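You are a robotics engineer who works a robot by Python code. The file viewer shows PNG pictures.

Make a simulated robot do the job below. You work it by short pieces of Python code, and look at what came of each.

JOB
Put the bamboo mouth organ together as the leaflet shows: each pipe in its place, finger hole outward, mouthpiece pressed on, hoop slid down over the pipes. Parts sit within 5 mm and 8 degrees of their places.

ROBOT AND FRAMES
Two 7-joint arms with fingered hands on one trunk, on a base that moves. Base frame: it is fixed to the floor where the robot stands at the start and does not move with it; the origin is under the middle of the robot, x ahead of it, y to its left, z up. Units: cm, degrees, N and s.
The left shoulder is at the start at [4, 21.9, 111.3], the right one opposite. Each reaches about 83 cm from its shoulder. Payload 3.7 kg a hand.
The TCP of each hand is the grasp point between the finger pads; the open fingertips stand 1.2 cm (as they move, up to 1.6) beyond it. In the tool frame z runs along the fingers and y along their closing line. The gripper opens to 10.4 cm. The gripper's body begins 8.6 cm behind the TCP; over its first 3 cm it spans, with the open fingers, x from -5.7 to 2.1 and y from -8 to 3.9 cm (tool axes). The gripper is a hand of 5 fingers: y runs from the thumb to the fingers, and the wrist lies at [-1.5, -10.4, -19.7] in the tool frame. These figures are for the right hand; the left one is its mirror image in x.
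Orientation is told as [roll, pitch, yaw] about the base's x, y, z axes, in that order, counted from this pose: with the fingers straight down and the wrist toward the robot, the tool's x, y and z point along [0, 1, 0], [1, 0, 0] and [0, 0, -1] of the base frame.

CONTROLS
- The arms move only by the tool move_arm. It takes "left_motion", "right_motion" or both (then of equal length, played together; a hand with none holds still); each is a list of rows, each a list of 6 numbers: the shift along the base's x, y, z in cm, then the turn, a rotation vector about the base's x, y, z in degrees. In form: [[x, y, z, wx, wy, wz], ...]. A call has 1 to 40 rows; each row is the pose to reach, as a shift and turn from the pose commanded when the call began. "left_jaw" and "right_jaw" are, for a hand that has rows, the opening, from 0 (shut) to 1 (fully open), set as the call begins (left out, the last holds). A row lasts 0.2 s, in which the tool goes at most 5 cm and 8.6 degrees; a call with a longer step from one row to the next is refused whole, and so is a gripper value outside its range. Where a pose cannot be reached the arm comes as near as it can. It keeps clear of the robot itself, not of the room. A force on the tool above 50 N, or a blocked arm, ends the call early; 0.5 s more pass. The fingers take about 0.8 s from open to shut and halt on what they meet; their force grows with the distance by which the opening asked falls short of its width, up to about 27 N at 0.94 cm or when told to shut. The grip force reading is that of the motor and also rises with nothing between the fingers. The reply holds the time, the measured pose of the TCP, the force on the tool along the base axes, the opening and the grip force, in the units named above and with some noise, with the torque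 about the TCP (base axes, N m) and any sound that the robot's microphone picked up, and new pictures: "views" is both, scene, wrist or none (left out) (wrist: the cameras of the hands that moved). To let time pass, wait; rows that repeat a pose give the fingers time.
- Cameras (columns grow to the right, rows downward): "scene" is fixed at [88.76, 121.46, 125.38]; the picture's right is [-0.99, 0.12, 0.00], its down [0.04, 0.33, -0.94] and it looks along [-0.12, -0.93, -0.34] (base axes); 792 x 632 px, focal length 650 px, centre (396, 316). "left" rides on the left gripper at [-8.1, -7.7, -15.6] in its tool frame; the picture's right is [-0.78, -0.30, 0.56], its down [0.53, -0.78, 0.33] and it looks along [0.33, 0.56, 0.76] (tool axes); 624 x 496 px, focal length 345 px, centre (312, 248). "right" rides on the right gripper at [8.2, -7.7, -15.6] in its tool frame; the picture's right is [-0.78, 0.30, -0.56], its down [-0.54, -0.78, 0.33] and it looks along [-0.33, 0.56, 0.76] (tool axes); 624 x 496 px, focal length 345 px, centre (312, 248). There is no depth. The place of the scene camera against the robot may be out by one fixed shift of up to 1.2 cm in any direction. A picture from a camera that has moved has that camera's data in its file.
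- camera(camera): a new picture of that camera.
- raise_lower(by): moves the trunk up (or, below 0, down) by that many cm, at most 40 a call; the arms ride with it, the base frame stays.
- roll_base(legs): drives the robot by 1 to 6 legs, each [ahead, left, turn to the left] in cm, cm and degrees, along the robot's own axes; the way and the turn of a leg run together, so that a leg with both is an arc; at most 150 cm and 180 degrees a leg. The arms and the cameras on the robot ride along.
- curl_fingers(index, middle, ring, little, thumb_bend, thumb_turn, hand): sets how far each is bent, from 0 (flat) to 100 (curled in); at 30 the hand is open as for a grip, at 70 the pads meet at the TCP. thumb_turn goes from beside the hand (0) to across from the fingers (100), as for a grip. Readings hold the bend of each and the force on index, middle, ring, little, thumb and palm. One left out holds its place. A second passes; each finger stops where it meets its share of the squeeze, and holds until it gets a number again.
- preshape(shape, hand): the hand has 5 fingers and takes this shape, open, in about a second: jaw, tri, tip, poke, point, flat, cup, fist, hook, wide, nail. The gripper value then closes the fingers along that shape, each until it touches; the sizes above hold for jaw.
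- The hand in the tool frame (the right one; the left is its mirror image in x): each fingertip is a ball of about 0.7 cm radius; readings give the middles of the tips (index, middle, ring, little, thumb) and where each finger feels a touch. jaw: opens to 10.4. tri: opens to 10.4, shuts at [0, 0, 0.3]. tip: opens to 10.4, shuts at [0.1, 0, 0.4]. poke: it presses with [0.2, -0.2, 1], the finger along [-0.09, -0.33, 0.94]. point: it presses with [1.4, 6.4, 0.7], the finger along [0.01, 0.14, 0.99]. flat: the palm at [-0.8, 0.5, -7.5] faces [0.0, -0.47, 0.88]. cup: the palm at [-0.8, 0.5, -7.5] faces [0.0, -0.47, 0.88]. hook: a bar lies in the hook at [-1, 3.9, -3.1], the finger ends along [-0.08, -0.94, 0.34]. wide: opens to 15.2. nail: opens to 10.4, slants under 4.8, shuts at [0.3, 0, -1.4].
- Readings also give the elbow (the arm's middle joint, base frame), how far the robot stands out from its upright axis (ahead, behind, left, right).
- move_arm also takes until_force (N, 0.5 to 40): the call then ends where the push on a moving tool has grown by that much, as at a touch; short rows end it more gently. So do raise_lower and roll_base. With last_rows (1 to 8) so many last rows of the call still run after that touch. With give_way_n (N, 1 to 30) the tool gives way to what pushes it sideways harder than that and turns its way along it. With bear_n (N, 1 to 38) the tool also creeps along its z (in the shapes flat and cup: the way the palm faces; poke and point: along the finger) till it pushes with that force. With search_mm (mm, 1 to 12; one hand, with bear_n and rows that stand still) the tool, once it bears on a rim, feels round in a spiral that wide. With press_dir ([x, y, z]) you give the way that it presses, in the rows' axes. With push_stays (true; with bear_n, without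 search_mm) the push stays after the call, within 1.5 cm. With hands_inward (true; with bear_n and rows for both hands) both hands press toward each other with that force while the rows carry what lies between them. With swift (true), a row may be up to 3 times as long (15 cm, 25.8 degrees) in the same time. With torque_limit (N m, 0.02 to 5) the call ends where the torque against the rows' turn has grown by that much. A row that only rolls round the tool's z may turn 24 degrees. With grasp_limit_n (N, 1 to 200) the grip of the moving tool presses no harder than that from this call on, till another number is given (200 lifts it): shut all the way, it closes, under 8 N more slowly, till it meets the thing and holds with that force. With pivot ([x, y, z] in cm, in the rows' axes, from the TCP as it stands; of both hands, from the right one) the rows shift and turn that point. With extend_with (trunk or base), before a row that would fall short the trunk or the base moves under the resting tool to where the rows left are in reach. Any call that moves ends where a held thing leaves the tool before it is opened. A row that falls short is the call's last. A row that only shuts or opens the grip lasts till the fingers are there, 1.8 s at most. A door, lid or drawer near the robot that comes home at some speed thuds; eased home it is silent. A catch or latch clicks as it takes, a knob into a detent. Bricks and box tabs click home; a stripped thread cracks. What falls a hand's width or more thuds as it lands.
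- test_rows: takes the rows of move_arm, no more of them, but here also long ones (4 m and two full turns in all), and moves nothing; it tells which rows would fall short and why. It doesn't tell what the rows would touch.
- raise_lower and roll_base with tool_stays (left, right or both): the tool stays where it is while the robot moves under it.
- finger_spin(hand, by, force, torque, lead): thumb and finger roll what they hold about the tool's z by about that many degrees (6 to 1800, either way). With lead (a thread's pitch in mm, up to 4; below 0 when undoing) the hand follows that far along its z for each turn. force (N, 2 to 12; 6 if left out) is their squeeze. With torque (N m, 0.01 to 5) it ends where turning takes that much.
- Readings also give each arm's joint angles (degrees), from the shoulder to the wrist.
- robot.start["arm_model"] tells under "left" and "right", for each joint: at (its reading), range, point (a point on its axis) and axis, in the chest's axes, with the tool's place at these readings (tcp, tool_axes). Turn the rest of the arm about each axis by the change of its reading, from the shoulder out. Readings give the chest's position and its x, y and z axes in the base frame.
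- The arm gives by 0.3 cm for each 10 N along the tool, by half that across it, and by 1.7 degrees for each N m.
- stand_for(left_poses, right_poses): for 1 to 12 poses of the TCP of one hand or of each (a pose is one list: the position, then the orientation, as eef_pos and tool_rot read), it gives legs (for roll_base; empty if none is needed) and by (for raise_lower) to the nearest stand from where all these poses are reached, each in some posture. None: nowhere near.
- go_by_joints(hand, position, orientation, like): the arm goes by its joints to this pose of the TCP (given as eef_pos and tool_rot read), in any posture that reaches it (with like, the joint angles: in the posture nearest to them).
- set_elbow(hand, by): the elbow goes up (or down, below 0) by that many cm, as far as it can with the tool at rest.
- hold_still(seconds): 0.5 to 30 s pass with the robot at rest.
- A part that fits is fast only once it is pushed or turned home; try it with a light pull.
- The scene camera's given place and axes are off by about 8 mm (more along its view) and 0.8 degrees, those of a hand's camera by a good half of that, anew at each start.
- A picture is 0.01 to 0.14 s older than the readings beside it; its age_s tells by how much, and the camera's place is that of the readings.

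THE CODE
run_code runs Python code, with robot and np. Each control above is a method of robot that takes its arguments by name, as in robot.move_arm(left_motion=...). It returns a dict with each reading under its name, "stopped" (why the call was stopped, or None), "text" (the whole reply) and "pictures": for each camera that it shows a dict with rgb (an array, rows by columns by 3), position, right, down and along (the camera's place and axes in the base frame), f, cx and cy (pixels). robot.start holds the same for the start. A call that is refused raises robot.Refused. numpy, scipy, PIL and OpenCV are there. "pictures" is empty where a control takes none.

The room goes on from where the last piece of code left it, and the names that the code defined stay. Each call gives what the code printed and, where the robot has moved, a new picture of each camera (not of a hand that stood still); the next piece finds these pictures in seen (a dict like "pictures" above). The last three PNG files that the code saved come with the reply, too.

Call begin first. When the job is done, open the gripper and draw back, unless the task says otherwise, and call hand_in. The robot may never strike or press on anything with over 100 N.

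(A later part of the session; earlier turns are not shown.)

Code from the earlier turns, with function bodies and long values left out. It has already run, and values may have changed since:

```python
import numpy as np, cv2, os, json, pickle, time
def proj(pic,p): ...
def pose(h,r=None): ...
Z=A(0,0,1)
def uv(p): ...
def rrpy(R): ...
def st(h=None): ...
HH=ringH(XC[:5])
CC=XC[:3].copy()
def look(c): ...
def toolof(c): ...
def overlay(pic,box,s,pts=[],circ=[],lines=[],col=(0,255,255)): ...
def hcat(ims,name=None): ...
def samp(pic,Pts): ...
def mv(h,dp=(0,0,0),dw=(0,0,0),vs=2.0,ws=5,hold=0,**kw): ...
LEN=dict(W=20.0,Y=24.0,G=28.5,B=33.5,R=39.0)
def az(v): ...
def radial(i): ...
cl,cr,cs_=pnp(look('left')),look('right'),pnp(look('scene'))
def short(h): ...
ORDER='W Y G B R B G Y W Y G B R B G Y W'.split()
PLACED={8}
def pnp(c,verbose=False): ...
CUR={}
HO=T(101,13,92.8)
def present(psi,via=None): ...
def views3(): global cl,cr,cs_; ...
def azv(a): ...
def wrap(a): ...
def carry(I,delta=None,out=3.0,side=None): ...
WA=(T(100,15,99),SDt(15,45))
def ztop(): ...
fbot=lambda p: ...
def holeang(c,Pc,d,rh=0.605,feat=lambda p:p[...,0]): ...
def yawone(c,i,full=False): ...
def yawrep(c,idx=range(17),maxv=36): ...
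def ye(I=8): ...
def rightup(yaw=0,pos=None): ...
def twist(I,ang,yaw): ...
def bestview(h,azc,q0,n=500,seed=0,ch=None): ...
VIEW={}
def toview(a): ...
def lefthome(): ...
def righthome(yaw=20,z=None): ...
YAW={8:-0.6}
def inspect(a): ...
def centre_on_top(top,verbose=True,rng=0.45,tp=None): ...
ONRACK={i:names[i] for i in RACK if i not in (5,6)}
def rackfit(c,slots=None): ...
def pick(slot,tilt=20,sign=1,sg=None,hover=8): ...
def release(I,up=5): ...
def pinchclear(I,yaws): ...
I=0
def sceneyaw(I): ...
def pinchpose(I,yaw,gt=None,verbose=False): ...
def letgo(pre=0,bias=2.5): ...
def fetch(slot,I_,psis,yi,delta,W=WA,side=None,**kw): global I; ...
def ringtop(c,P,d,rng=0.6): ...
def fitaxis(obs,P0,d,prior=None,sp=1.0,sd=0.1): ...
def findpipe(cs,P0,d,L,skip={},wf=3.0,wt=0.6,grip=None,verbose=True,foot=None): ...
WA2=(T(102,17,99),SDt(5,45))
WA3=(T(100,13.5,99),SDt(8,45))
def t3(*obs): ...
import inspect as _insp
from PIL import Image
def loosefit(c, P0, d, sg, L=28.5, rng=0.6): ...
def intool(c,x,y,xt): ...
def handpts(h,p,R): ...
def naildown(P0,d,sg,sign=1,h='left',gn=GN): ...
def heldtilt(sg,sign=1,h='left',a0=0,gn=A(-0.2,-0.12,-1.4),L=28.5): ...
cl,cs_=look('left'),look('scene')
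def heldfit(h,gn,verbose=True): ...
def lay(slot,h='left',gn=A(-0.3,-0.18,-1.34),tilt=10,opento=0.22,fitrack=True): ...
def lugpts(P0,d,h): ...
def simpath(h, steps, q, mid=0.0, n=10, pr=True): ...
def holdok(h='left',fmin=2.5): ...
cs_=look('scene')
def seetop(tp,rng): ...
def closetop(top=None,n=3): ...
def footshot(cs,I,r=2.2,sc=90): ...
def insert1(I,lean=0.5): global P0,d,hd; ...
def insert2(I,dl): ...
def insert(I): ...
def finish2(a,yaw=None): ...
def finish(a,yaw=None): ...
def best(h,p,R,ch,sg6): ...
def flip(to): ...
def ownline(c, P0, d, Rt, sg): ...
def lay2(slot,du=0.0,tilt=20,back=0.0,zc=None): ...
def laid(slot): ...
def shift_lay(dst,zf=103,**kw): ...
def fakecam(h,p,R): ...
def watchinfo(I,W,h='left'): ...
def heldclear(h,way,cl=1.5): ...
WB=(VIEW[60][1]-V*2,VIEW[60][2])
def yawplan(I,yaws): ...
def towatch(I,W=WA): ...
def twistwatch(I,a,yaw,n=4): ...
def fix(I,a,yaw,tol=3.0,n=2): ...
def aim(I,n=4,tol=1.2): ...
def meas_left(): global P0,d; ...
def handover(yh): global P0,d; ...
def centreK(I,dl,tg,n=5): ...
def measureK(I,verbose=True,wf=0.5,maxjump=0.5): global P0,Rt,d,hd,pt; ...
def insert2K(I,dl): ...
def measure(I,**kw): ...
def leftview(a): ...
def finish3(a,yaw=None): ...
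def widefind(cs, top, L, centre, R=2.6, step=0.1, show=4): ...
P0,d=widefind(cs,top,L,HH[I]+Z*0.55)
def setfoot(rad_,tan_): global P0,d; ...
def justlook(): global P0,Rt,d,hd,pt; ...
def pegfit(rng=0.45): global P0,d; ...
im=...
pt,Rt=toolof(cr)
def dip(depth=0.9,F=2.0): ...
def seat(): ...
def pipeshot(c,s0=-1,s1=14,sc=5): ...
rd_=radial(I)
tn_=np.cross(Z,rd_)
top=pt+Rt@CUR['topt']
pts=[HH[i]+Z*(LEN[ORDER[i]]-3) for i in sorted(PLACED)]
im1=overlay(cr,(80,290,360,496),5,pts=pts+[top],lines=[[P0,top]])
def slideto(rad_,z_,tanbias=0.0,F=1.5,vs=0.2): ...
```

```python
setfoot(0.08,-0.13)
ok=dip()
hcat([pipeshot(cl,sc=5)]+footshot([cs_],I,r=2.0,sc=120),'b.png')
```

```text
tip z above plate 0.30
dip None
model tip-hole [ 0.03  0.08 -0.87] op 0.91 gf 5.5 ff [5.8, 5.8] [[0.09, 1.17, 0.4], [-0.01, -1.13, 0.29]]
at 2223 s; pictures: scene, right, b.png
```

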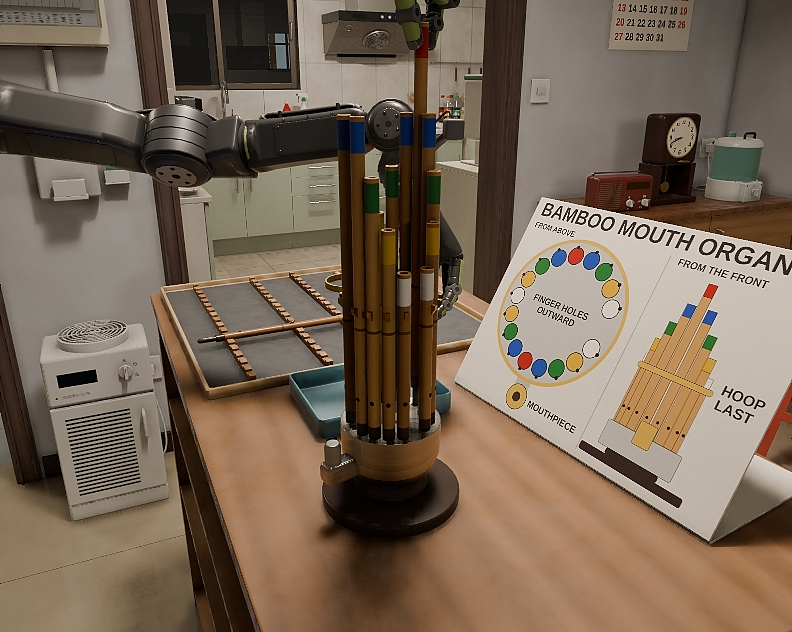

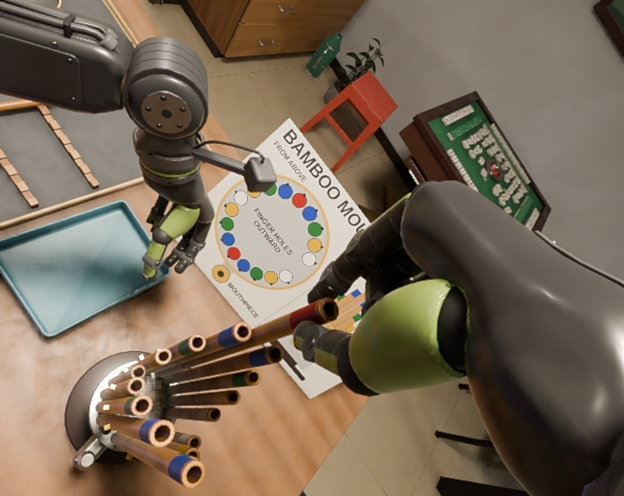

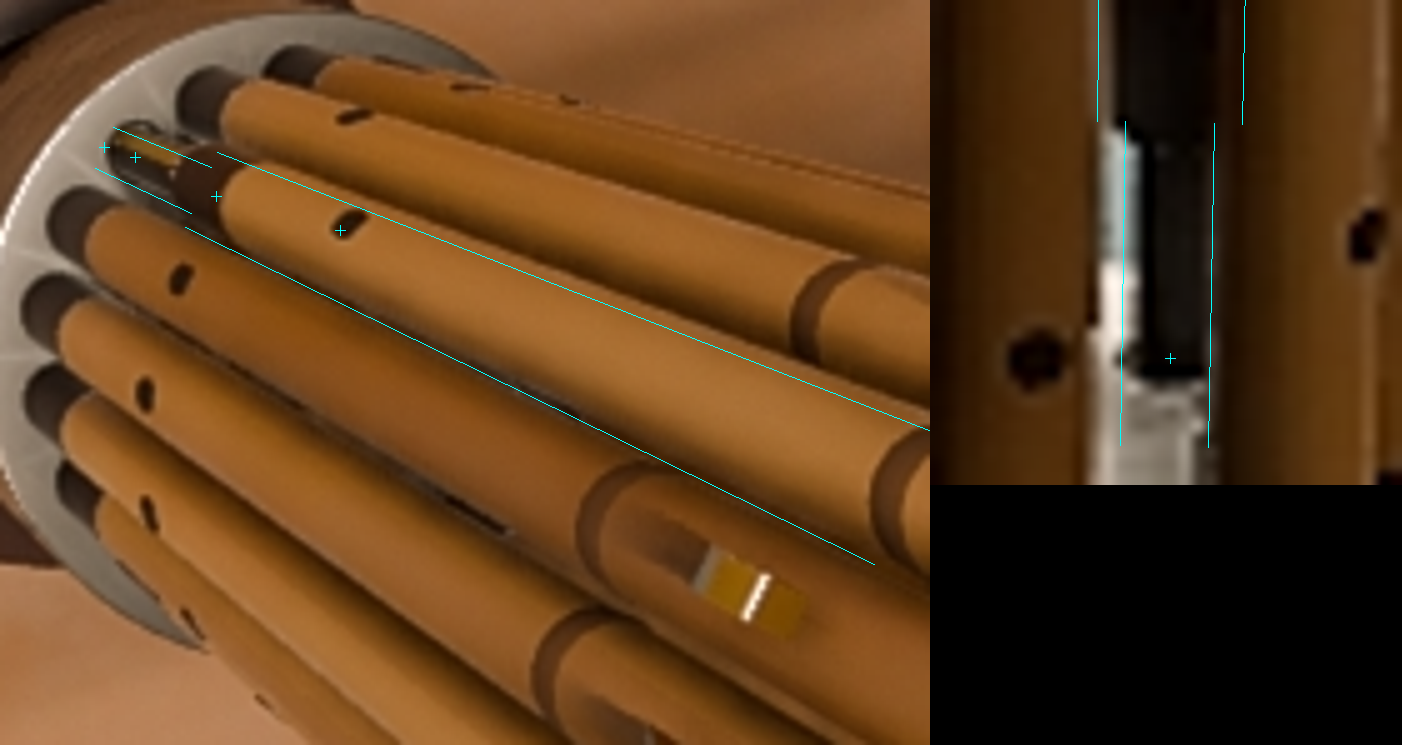

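```python
seat(); aim(I); justlook()
hcat([pipeshot(cl,sc=5)]+footshot([cs_],I,r=2.0,sc=120),'b.png')
```

```text
seat [0.16 0.14 0.06]
  aim 2.0 view 23 q 0.61 s 6.98 [-0.08 -0.06]
  aim -1.8 view 23 q 0.59 s 7.00 [-0.09 -0.07]
  aim 1.1 view 23 q 0.60 s 7.00 [-0.09 -0.1  -0.11]
model tip-hole [-0.44 -0.06 -3.05] op 0.95 gf 5.9 ff [5.3, 5.4] [[0.09, 1.17, 0.4], [-0.01, -1.22, 0.26]]
at 2229 s; pictures: scene, right, b.png
```

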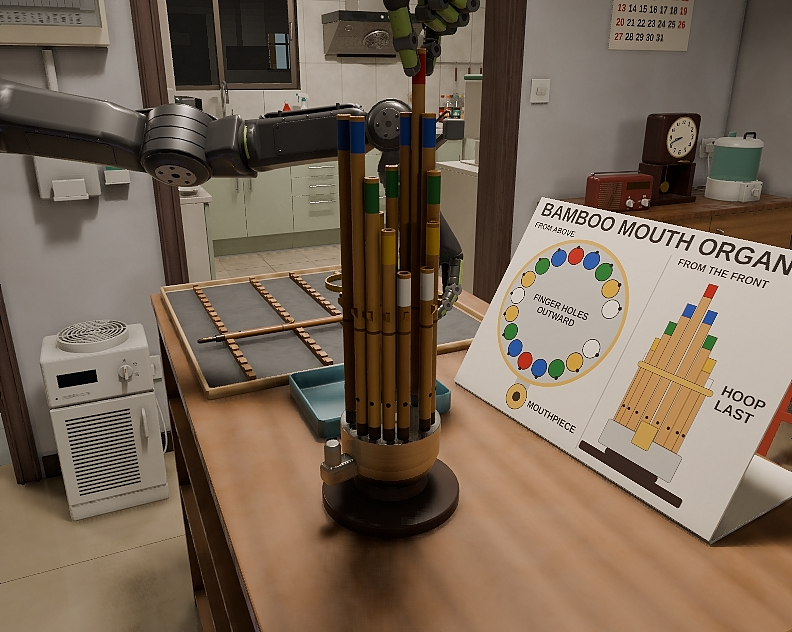

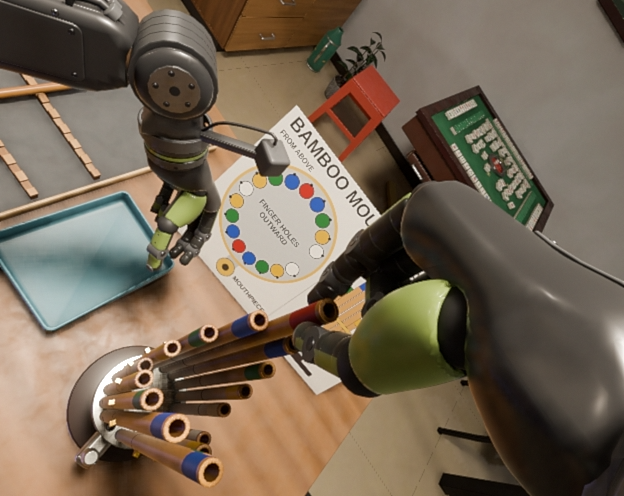

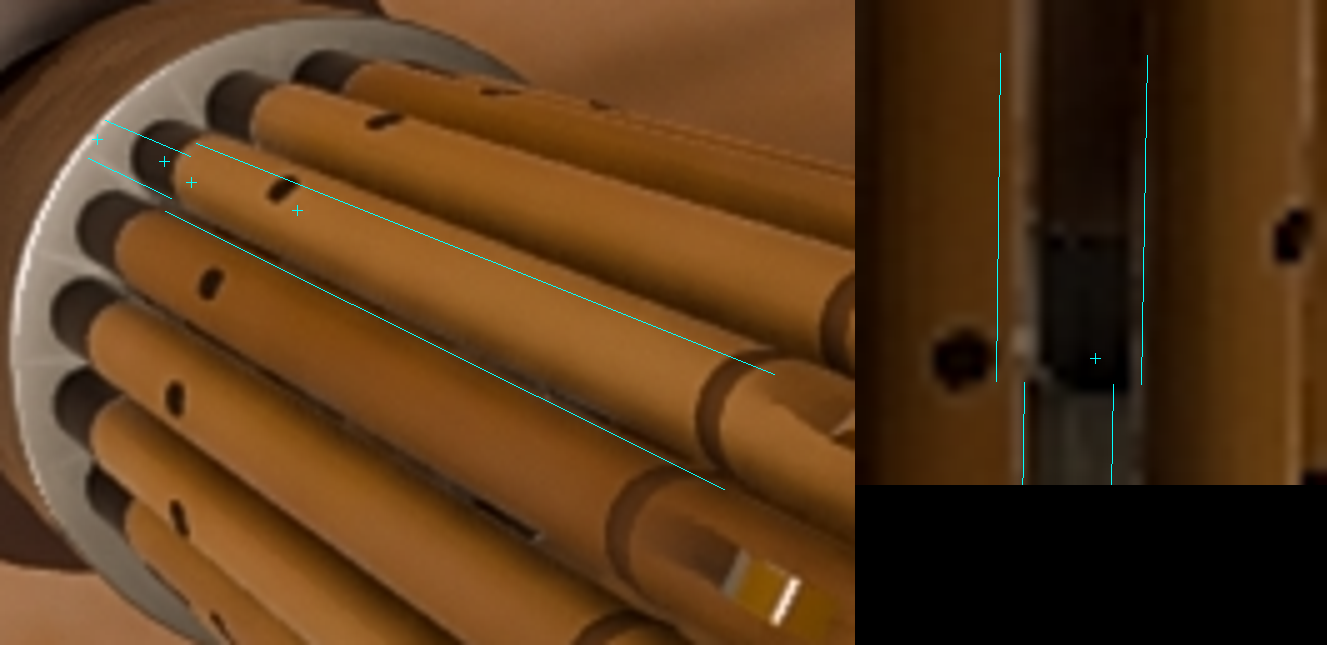

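```python
release(I); righthome()
c=pnp(look('left')); o=yawrep(c,maxv=45); 
print(ztop(), uv(pose('right')[0]))
Image.fromarray(c['rgb']).save('a.png')
```

```text
yaw left pipe 10: -1.7 (view -27 q 0.57 s 6.92) [-0.08 -0.02 -0.04]
  yaw left pipe 11: -1.2 (view -1 q 0.62 s 6.92) [-0.08 -0.04 -0.07]
  yaw left pipe 12: +0.6 (view 23 q 0.60 s 6.97) [-0.08 -0.12]
127.52410852700795 [ 97.81  49.94 132.32]
at 2235 s; pictures: scene, right, a.png
```

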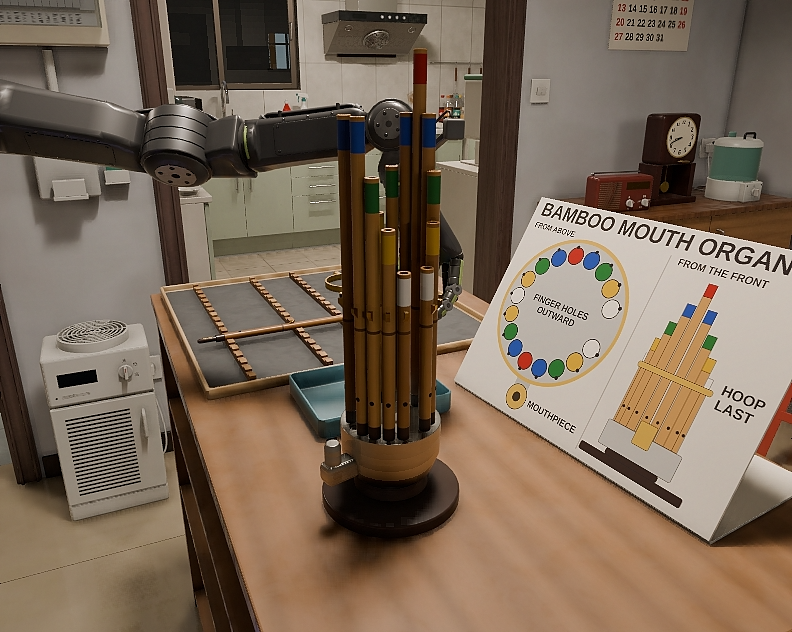

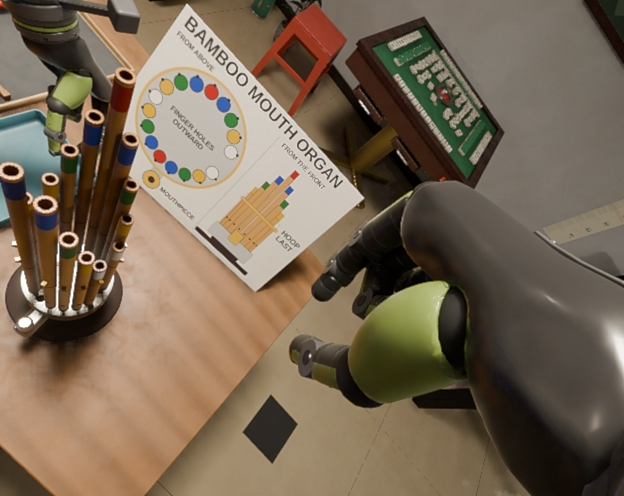

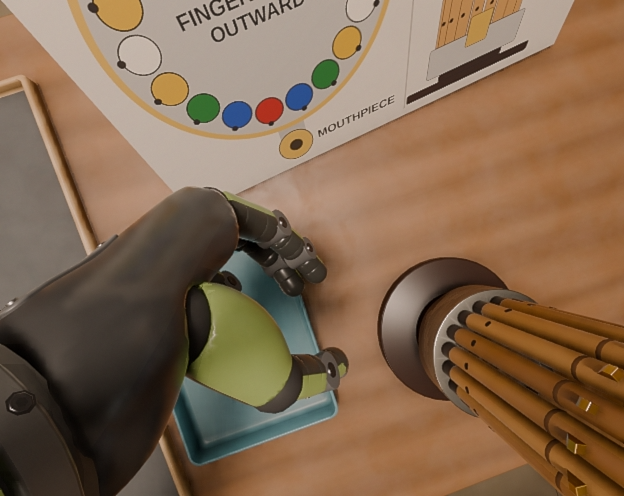

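```python
YAW[12]=0.6
lefthome()
print(ONRACK, uv(pose('left')[0]), rrpy(pose('left')[1]))
```

```text
{11: 'R'} [ 99.94   0.05 101.91] [ 20.   -0.1 -90.1]
at 2240 s; pictures: scene, left
```

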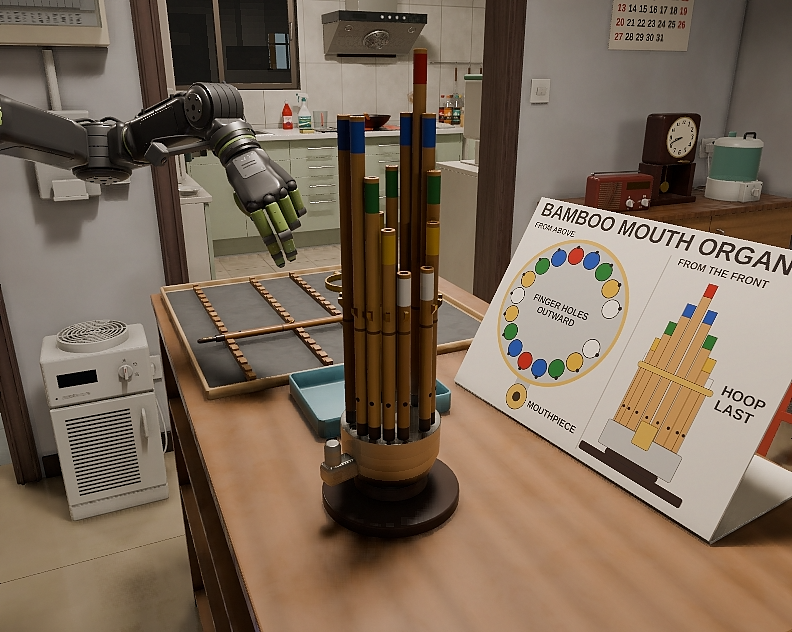

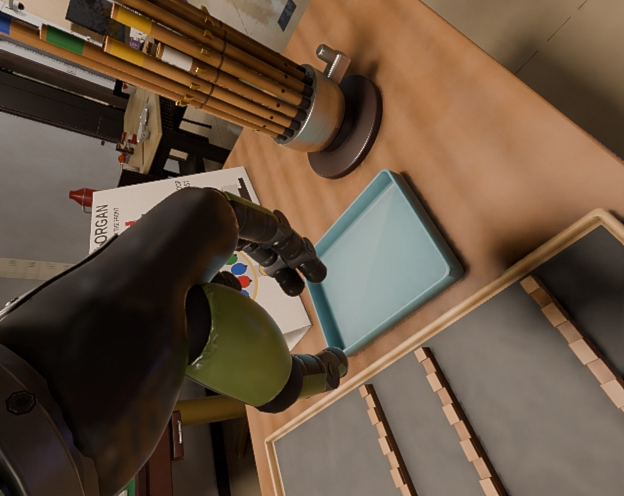

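```python
yawplan(4,[-30,-15,4,20,35])
for nm,W in (('WA',WA),('WA2',WA2),('WA3',WA3),('WB',WB),('V190',VIEW[190][1:]),('V145',VIEW[145][1:])):
    print(nm,uv(W[0]).round(1),np.round(rrpy(W[1])),watchinfo(4,W))
print(uv(HO))
```

```text
scene sees [33, 36]
-30 clear 3.2 cam az 102 [30, 33]
-15 clear 3.3 cam az 117 [30, 33]
4 clear 3.5 cam az 136 [0, 30, 33]
20 clear 3.4 cam az 152 [0, 3, 6, 9, 12, 15, 18, 21, 24, 27, 30, 33]
35 clear 3.3 cam az 167 [0, 3, 6, 9, 12, 15, 18, 21, 24, 27, 30, 33]
WA [100.  15.  99.] [ 45.   0. -75.] az 128 dist 27 camz 104.4 vis [] clear 11.2 obst 7.2
WA2 [102.  17.  99.] [ 45.   0. -85.] az 129 dist 29 camz 104.4 vis [] clear 9.5 obst 6.4
WA3 [100.   13.5  99. ] [ 45.   0. -82.] az 123 dist 30 camz 104.4 vis [] clear 12.9 obst 8.8
WB [99.7 19.2 99.4] [-54.  60. -16.] az 54 dist 23 camz 114.3 vis [] clear 11.6 obst 6.9
V190 [106.5  25.   93.9] [-10. -11.  32.] az -168 dist 11 camz 109.3 vis [0, 2, 4, 6, 8, 10, 12] clear 5.3 obst 4.9
V145 [98.4 21.  91.9] [-10. -11. -13.] az 133 dist 13 camz 107.3 vis [0, 2] clear 7.5 obst 4.3
[101.   13.   92.8]
at 2240 s; pictures: none, as the robot has not moved
```

```python
I=4; assert ORDER[I]==ONRACK[11]
pick(11)
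print(short('left'))
```

```text
pick off [-0.03 -0.03  3.09] dz 0.15 own 0.03 n 8/1
pick off [-0.02  0.07  0.7 ] dz 0.14 own 0.02 n 7/1
left op 1.00 gf 9.3 ff [4.6, 3.7, 8.0] [[-0.88, 1.06, 0.44], [0.93, 1.08, 0.4], [0.02, -1.33, 0.24]]
op 0.82 gf 9.7 ff [4.5, 4.0, 8.3] [[-0.88, 1.06, 0.44], [0.93, 1.08, 0.4], [0.02, -1.33, 0.24]]
at 2250 s; pictures: scene, left
```

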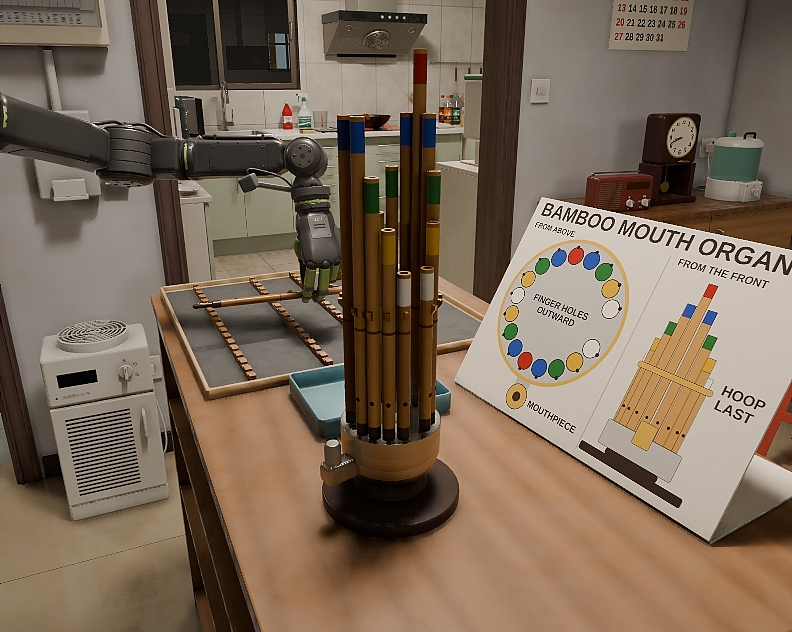

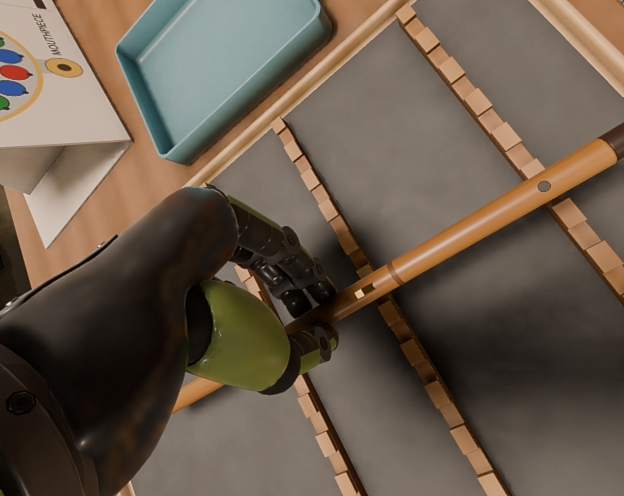

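```python
for psi in [0,-8,-18]:
    try: present(psi); break
    except RuntimeError as e: print(psi,str(e)[:200])
else: raise RuntimeError('no presentation')
yi=24; D=az(radial(I))-(psi+162); D+=360*round((24-D)/360); print(psi,D)
handover(yi-D)
```

```text
left uv [101.28  12.9  112.43] rpy [ 89.9  -0.2 -90.1] F [-1.2 -1.1  0. ] op 0.95 q [ 39  23 -64 135 -15 -59 -36] elb [123. -23. 100.]
0 21.71477652256317
fit left 10/10 right 11/11 scene 24/24 tip [100.77  13.03  92.99] tilt [ 0.3 -0.8]
 top [ 0.14 -0.31  2.05] 0.88
pinch [ 0.12 -0.01 -1.15] -> [ 0.18 -0.19 -1.15] 0.8 op 0.51 gf 6.2 ff [6.4, 6.3] [[0.09, 1.09, 0.46], [-0.03, -1.24, 0.3]]
at 2268 s; pictures: scene, right, left
```

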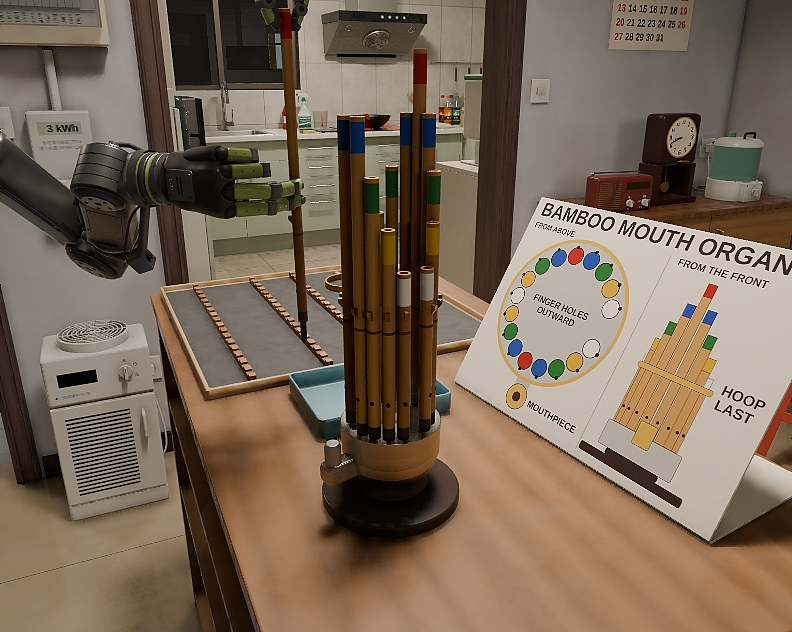

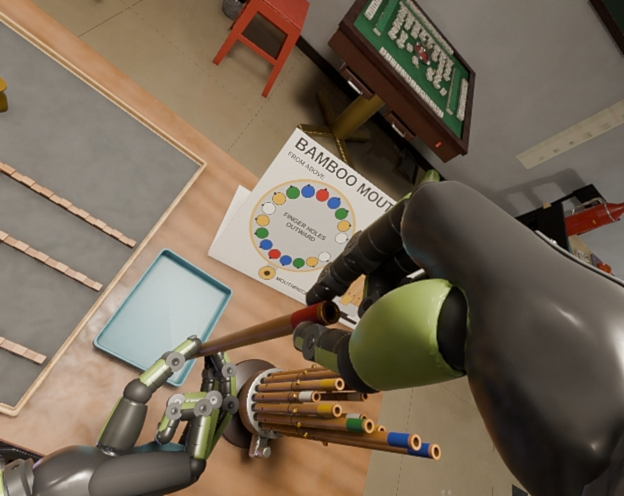

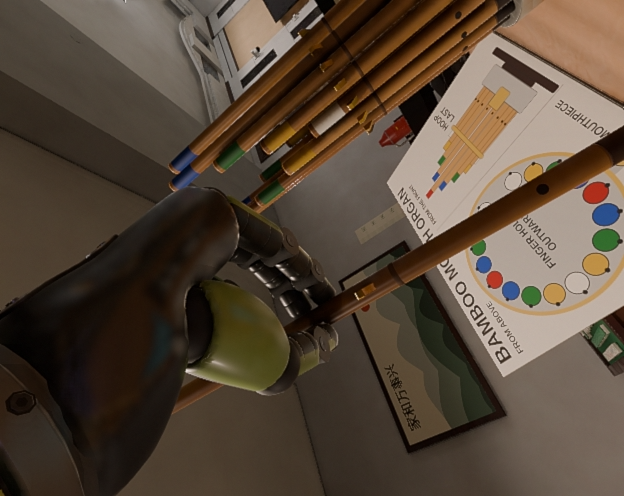

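```python
letgo(); carry(I,delta=D,out=3.2); towatch(I,WA)
```

```text
hole az 155.1 view -3 q 0.65 s 6.97 n 8
fit left 12/16 right 13/26 scene 28/28 tip [101.7   12.69  92.98] tilt [-1.1  0.2]
 hole az 154.2 view -6 q 0.67 s 6.98 n 8
top in tool [-0.06  0.06 -1.01]
turn 32 arc 82
right uv [104.92  33.21 130.36] rpy [-0.9 -1.6 33.7] F [0.3 1.  0.9] op 0.58 q [133  63 -89 105 111 -84  15] elb [130.  58. 134.]
op 0.58 gf 6.6 ff [6.7, 6.7] [[0.15, 1.02, 0.4], [0.0, -1.2, 0.29]]
held clearance 11.5
fit left 2/2 right 12/19 scene 28/28 tip [104.44  32.75  92.3 ] tilt [0.9 0.4]
   vs model [-0.31 -0.15  0.14] tip-hole [ 2.66 -0.44  0.92]
   top in tool [ 0.11 -0.04 -1.15]
at 2281 s; pictures: scene, right, left, a.png
```

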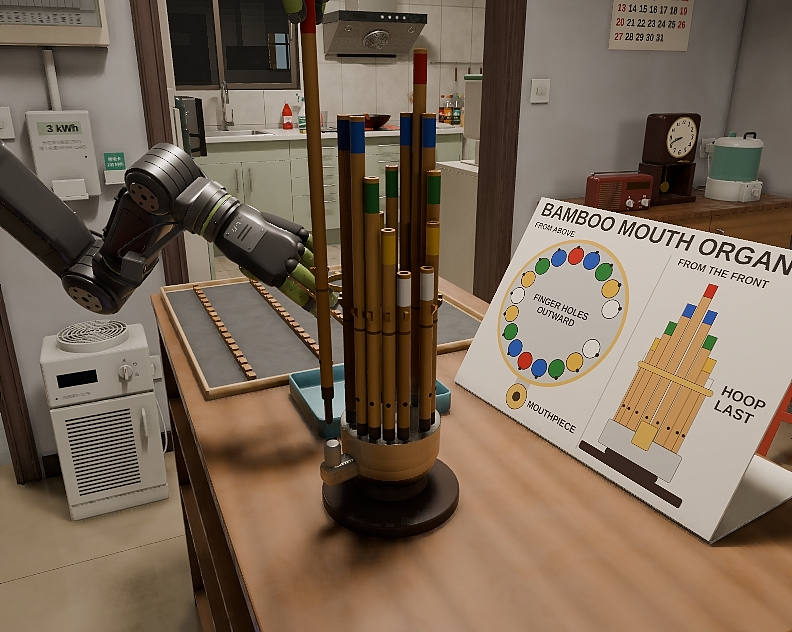

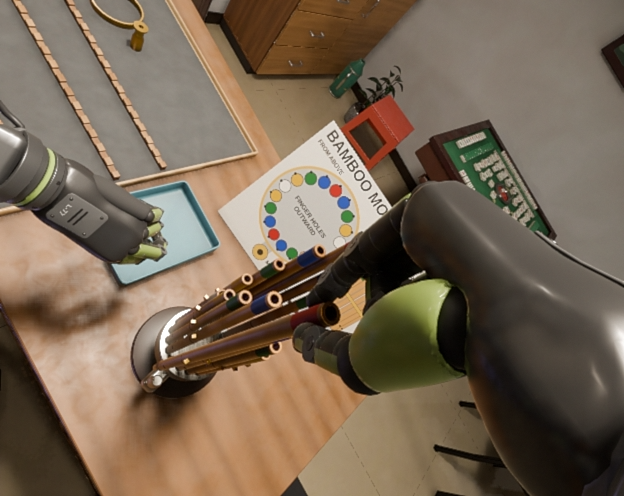

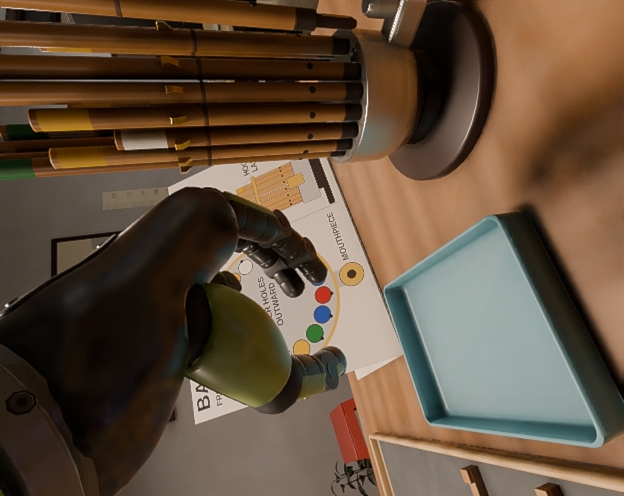

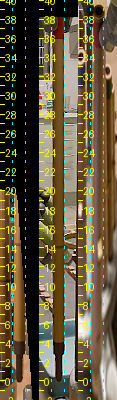

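```python
leftview(190); st('left')
try: measureK(I,wf=0.5,maxjump=0.9)
except Exception as e: print(e)
hcat([pipeshot(cl,sc=4)]+footshot([cs_],I,r=3.5,sc=70),'b.png')
```

```text
held clearance 5.0
left uv [106.51  25.01  93.99] rpy [ -9.3 -10.9  32.4] F [ 0.4 -0.3  0.9] op 3.54 q [  73  -20  -99   86   34 -115  134] elb [114.  -0. 114.]
K: n 10 g 28 vs model [ 0.21  0.13 -0.  ] tip-hole [ 2.88 -0.31  0.91] tilt [0.6 0.2] others [('r', 2, 0.16), ('r', 6, 0.16), ('r', 9, 0.25), ('r', 11, -0.19), ('r', 14, 0.14), ('r', 16, 0.05), ('r', 19, 0.03), ('s', 2, 0.0), ('s', 5, 0.0), ('s', 8, 0.0), ('s', 10, 0.01), ('s', 13, 0.01), ('s', 15, 0.01), ('s', 18, 0.01)]
at 2287 s; pictures: scene, left, b.png
```

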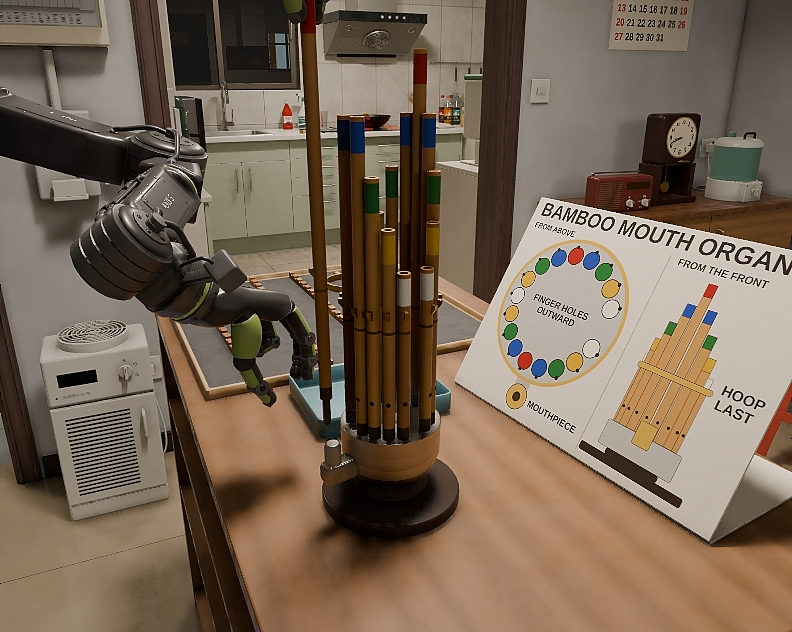

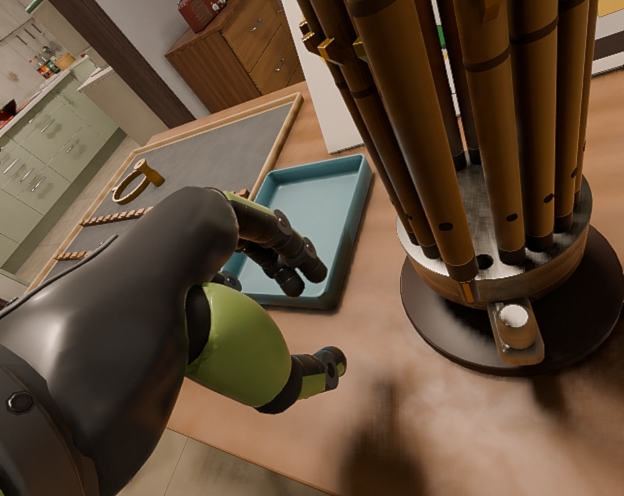

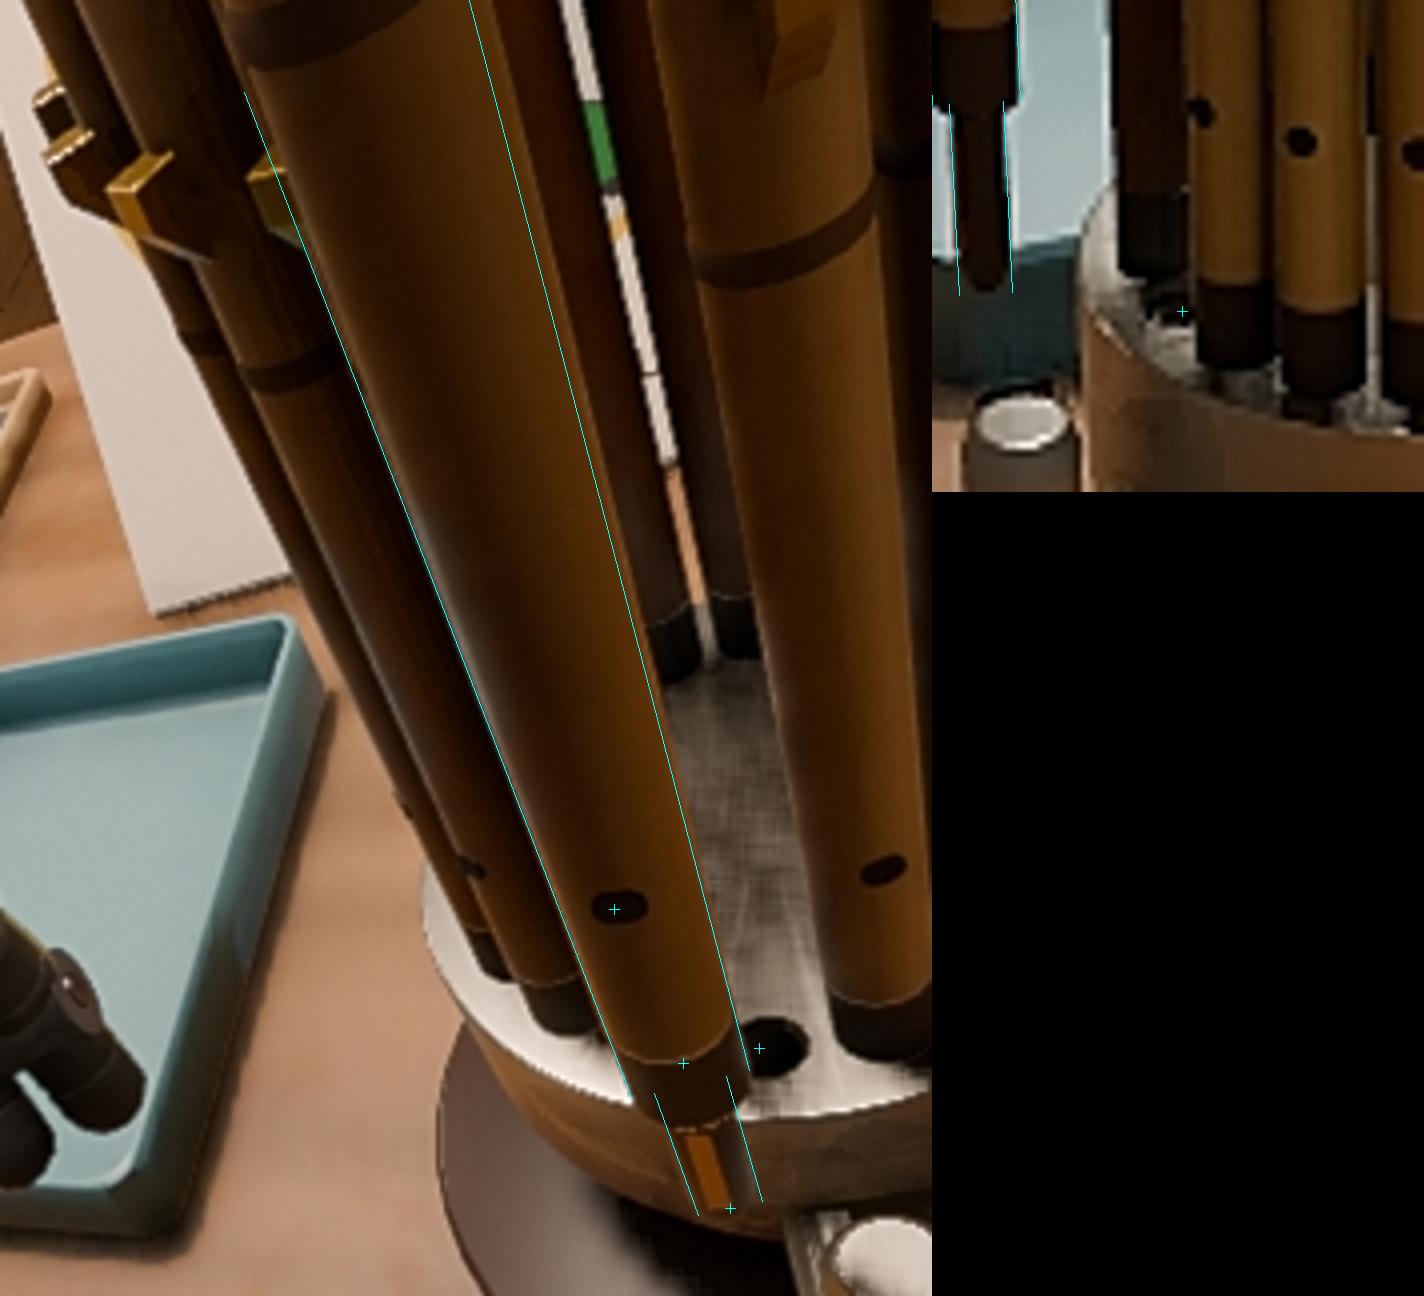

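```python
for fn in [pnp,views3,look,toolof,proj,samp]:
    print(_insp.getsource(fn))
print(cl.keys())
im=overlay(cl,(440,220,560,380),8,pts=[HH[4]],lines=[[HH[4]+0.45*azv(a) for a in range(0,361,15)],[CC+5.2*azv(a) for a in range(100,281,5)]]+[[HH[i]+1.4*Z+0.6*azv(a) for a in range(90,281,15)] for i in (2,3)])
hcat([im],'b.png')
```

```text
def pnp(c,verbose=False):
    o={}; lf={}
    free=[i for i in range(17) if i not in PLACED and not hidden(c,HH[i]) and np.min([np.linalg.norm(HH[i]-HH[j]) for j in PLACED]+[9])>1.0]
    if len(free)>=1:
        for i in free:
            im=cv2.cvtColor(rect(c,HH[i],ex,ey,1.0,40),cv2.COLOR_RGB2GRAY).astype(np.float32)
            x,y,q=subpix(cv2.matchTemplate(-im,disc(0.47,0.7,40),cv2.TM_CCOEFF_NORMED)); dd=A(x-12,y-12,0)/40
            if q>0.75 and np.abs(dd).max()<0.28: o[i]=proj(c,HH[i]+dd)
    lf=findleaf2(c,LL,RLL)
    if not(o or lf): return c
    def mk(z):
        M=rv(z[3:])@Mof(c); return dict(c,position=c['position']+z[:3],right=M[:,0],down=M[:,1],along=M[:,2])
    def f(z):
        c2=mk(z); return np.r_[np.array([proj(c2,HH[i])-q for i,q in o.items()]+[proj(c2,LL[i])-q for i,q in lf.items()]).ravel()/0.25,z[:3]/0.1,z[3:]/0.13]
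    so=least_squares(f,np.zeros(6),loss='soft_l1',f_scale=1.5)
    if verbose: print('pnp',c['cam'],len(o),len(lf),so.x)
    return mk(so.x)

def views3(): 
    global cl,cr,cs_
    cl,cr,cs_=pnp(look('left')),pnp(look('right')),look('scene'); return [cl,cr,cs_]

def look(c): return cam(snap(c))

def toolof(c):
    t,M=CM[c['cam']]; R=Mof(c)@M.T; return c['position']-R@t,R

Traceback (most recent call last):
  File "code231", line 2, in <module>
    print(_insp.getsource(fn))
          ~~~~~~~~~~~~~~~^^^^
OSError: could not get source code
at 2287 s; pictures: none, as the robot has not moved
```

```python
print(cl.keys())
def ringshot(c,box,s):
    return overlay(c,box,s,pts=[HH[4]],lines=[[HH[4]+0.47*azv(a) for a in range(0,361,15)],[CC+5.2*azv(a) for a in range(100,281,5)]]+[[HH[i]+1.4*Z+0.6*azv(a) for a in range(90,281,15)] for i in (1,2,3,5,6)])
hcat([ringshot(cl,(395,210,595,330),7)],'b.png')
pnp(look('left'),True);
```

```text
dict_keys(['position', 'right', 'down', 'along', 'f', 'cx', 'cy', 'age_s', 'rgb', 'cam', 'st', ('raw', (0.5, 0.5, 0))])
at 2287 s; pictures: b.png
```

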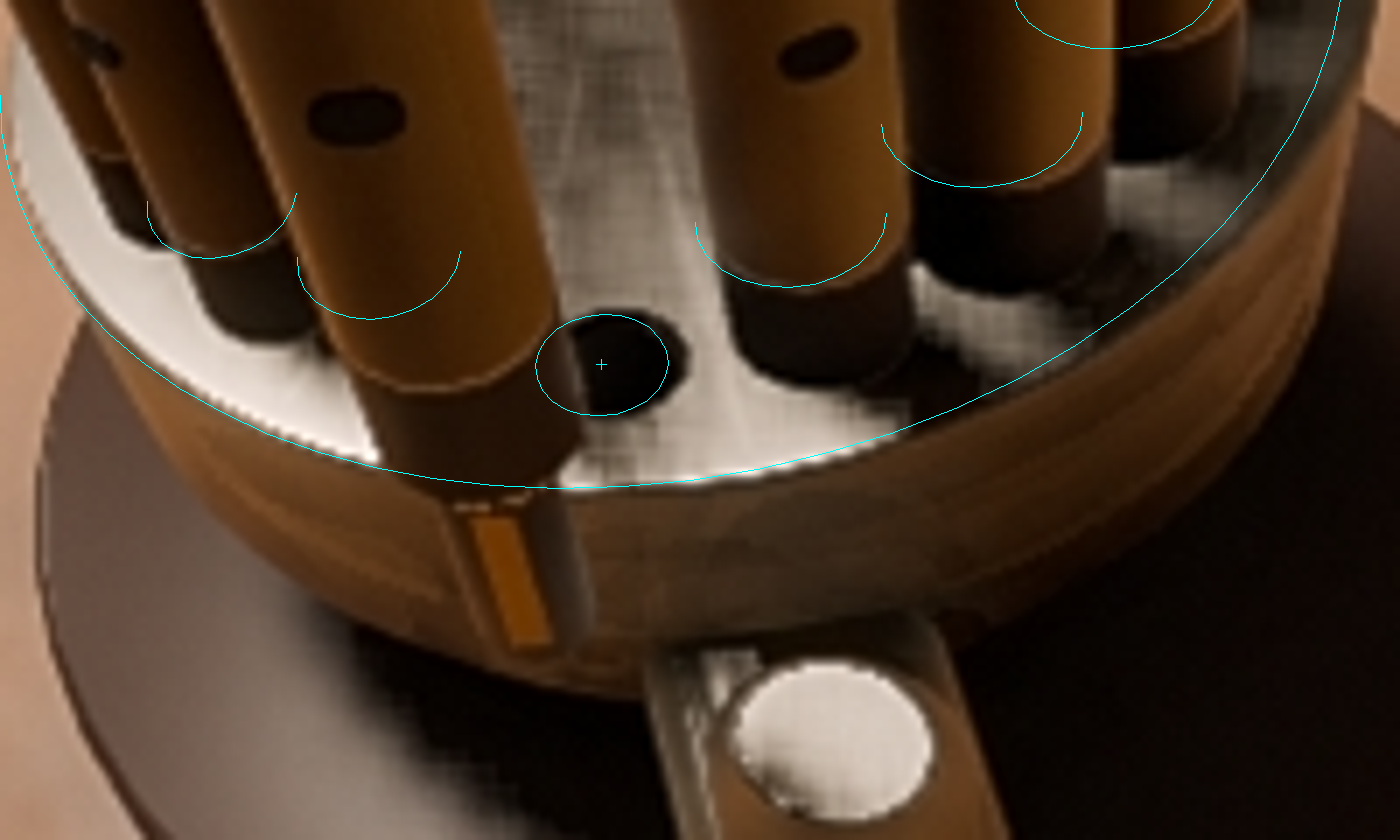

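```python
_pnp0=pnp
LCORR=-cl['right']*2.9/345*((HH[4]-cl['position'])@cl['along']); print(uv(LCORR))
def pnp(c,verbose=False):
    if c['cam']=='left' and LCORR is not None: return dict(c,position=c['position']+LCORR)
    return _pnp0(c,verbose)
try: measureK(I,wf=0.4,maxjump=0.9)
except Exception as e: print(e)
top=pt+Rt@CUR['topt']; rd_=radial(I); tn_=np.cross(Z,rd_); print('top',np.round([(top-HH[I])@rd_,(top-HH[I])@tn_],2))
hcat([ringshot(cl,(395,210,595,330),7)],'b.png')
```

```text
[ 0.04 -0.13  0.07]
K: n 10 g 27 vs model [-0.09 -0.06  0.  ] tip-hole [ 2.78 -0.37  0.91] tilt [0.7 0.3] others [('r', 1, 0.25), ('r', 4, 0.22), ('r', 6, 0.12), ('r', 9, 0.19), ('r', 11, -0.24), ('r', 14, 0.09), ('r', 16, -0.22), ('r', 19, -0.01), ('s', 2, -0.05), ('s', 5, -0.05), ('s', 8, -0.04), ('s', 10, -0.02), ('s', 13, -0.03), ('s', 15, -0.02), ('s', 18, -0.02)]
top [ 3.27 -0.21]
at 2288 s; pictures: scene, b.png
```

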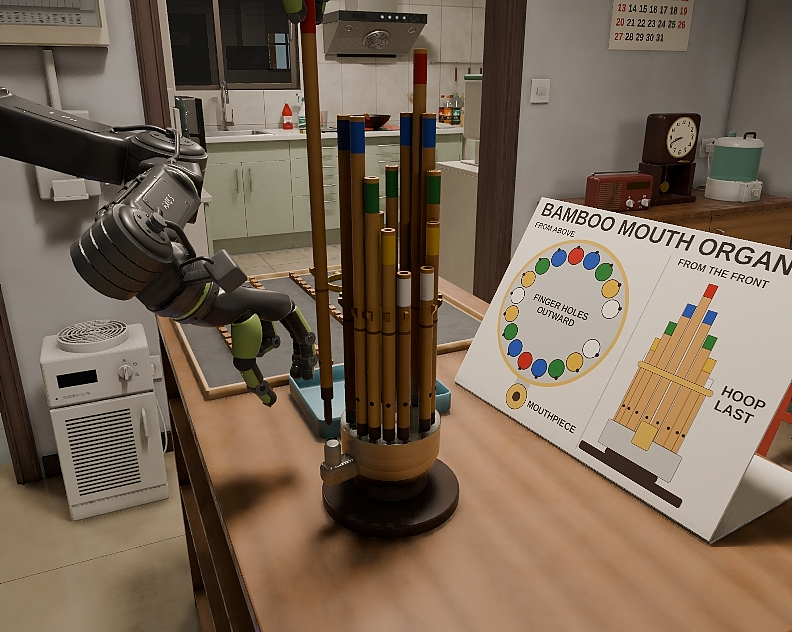

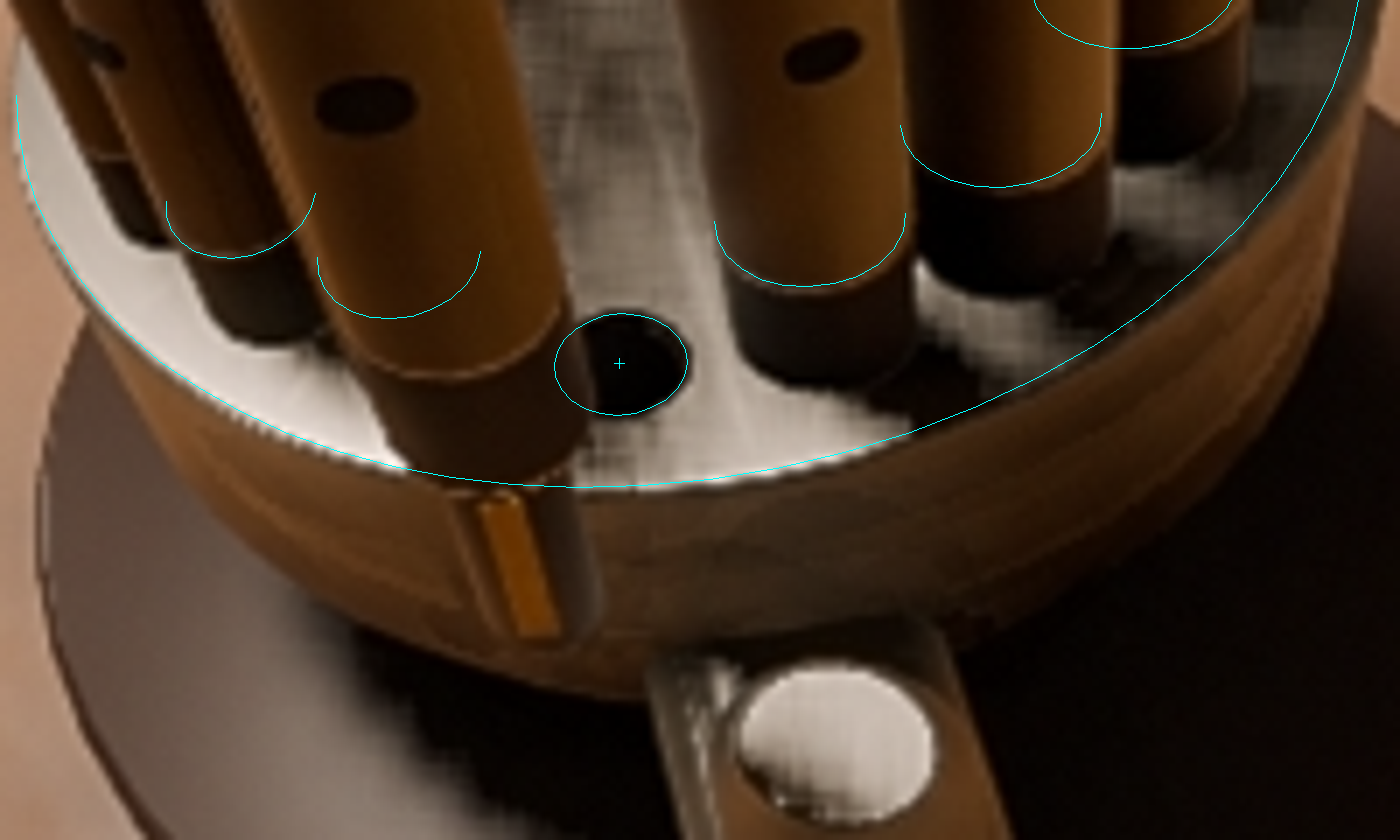

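```python
slideto(1.5,0.55)
pts=[HH[i]+Z*(LEN[ORDER[i]]-3) for i in sorted(PLACED)]; top=pt+Rt@CUR['topt']
hcat([pipeshot(cl,sc=3),overlay(cr,(150,240,350,400),5,pts=pts+[top],lines=[[P0,top]])],'b.png')
```

```text
K: n 8 g 27 vs model [ 0.03 -0.09  0.  ] tip-hole [1.52 0.02 0.53] tilt [0.7 0.4] others [('r', 1, 0.11), ('r', 4, 0.17), ('r', 6, 0.06), ('r', 9, 0.02), ('r', 11, 0.01), ('r', 14, 0.05), ('r', 16, -0.03), ('r', 19, -0.26), ('s', 2, -0.04), ('s', 5, -0.1), ('s', 8, -0.09), ('s', 10, -0.08), ('s', 13, -0.08), ('s', 15, -0.08), ('s', 18, -0.06)]
None op 0.58 gf 6.2 ff [6.6, 6.5] [[0.15, 1.02, 0.4], [0.0, -1.2, 0.29]] top [2.01 0.27]
at 2290 s; pictures: scene, right, b.png
```

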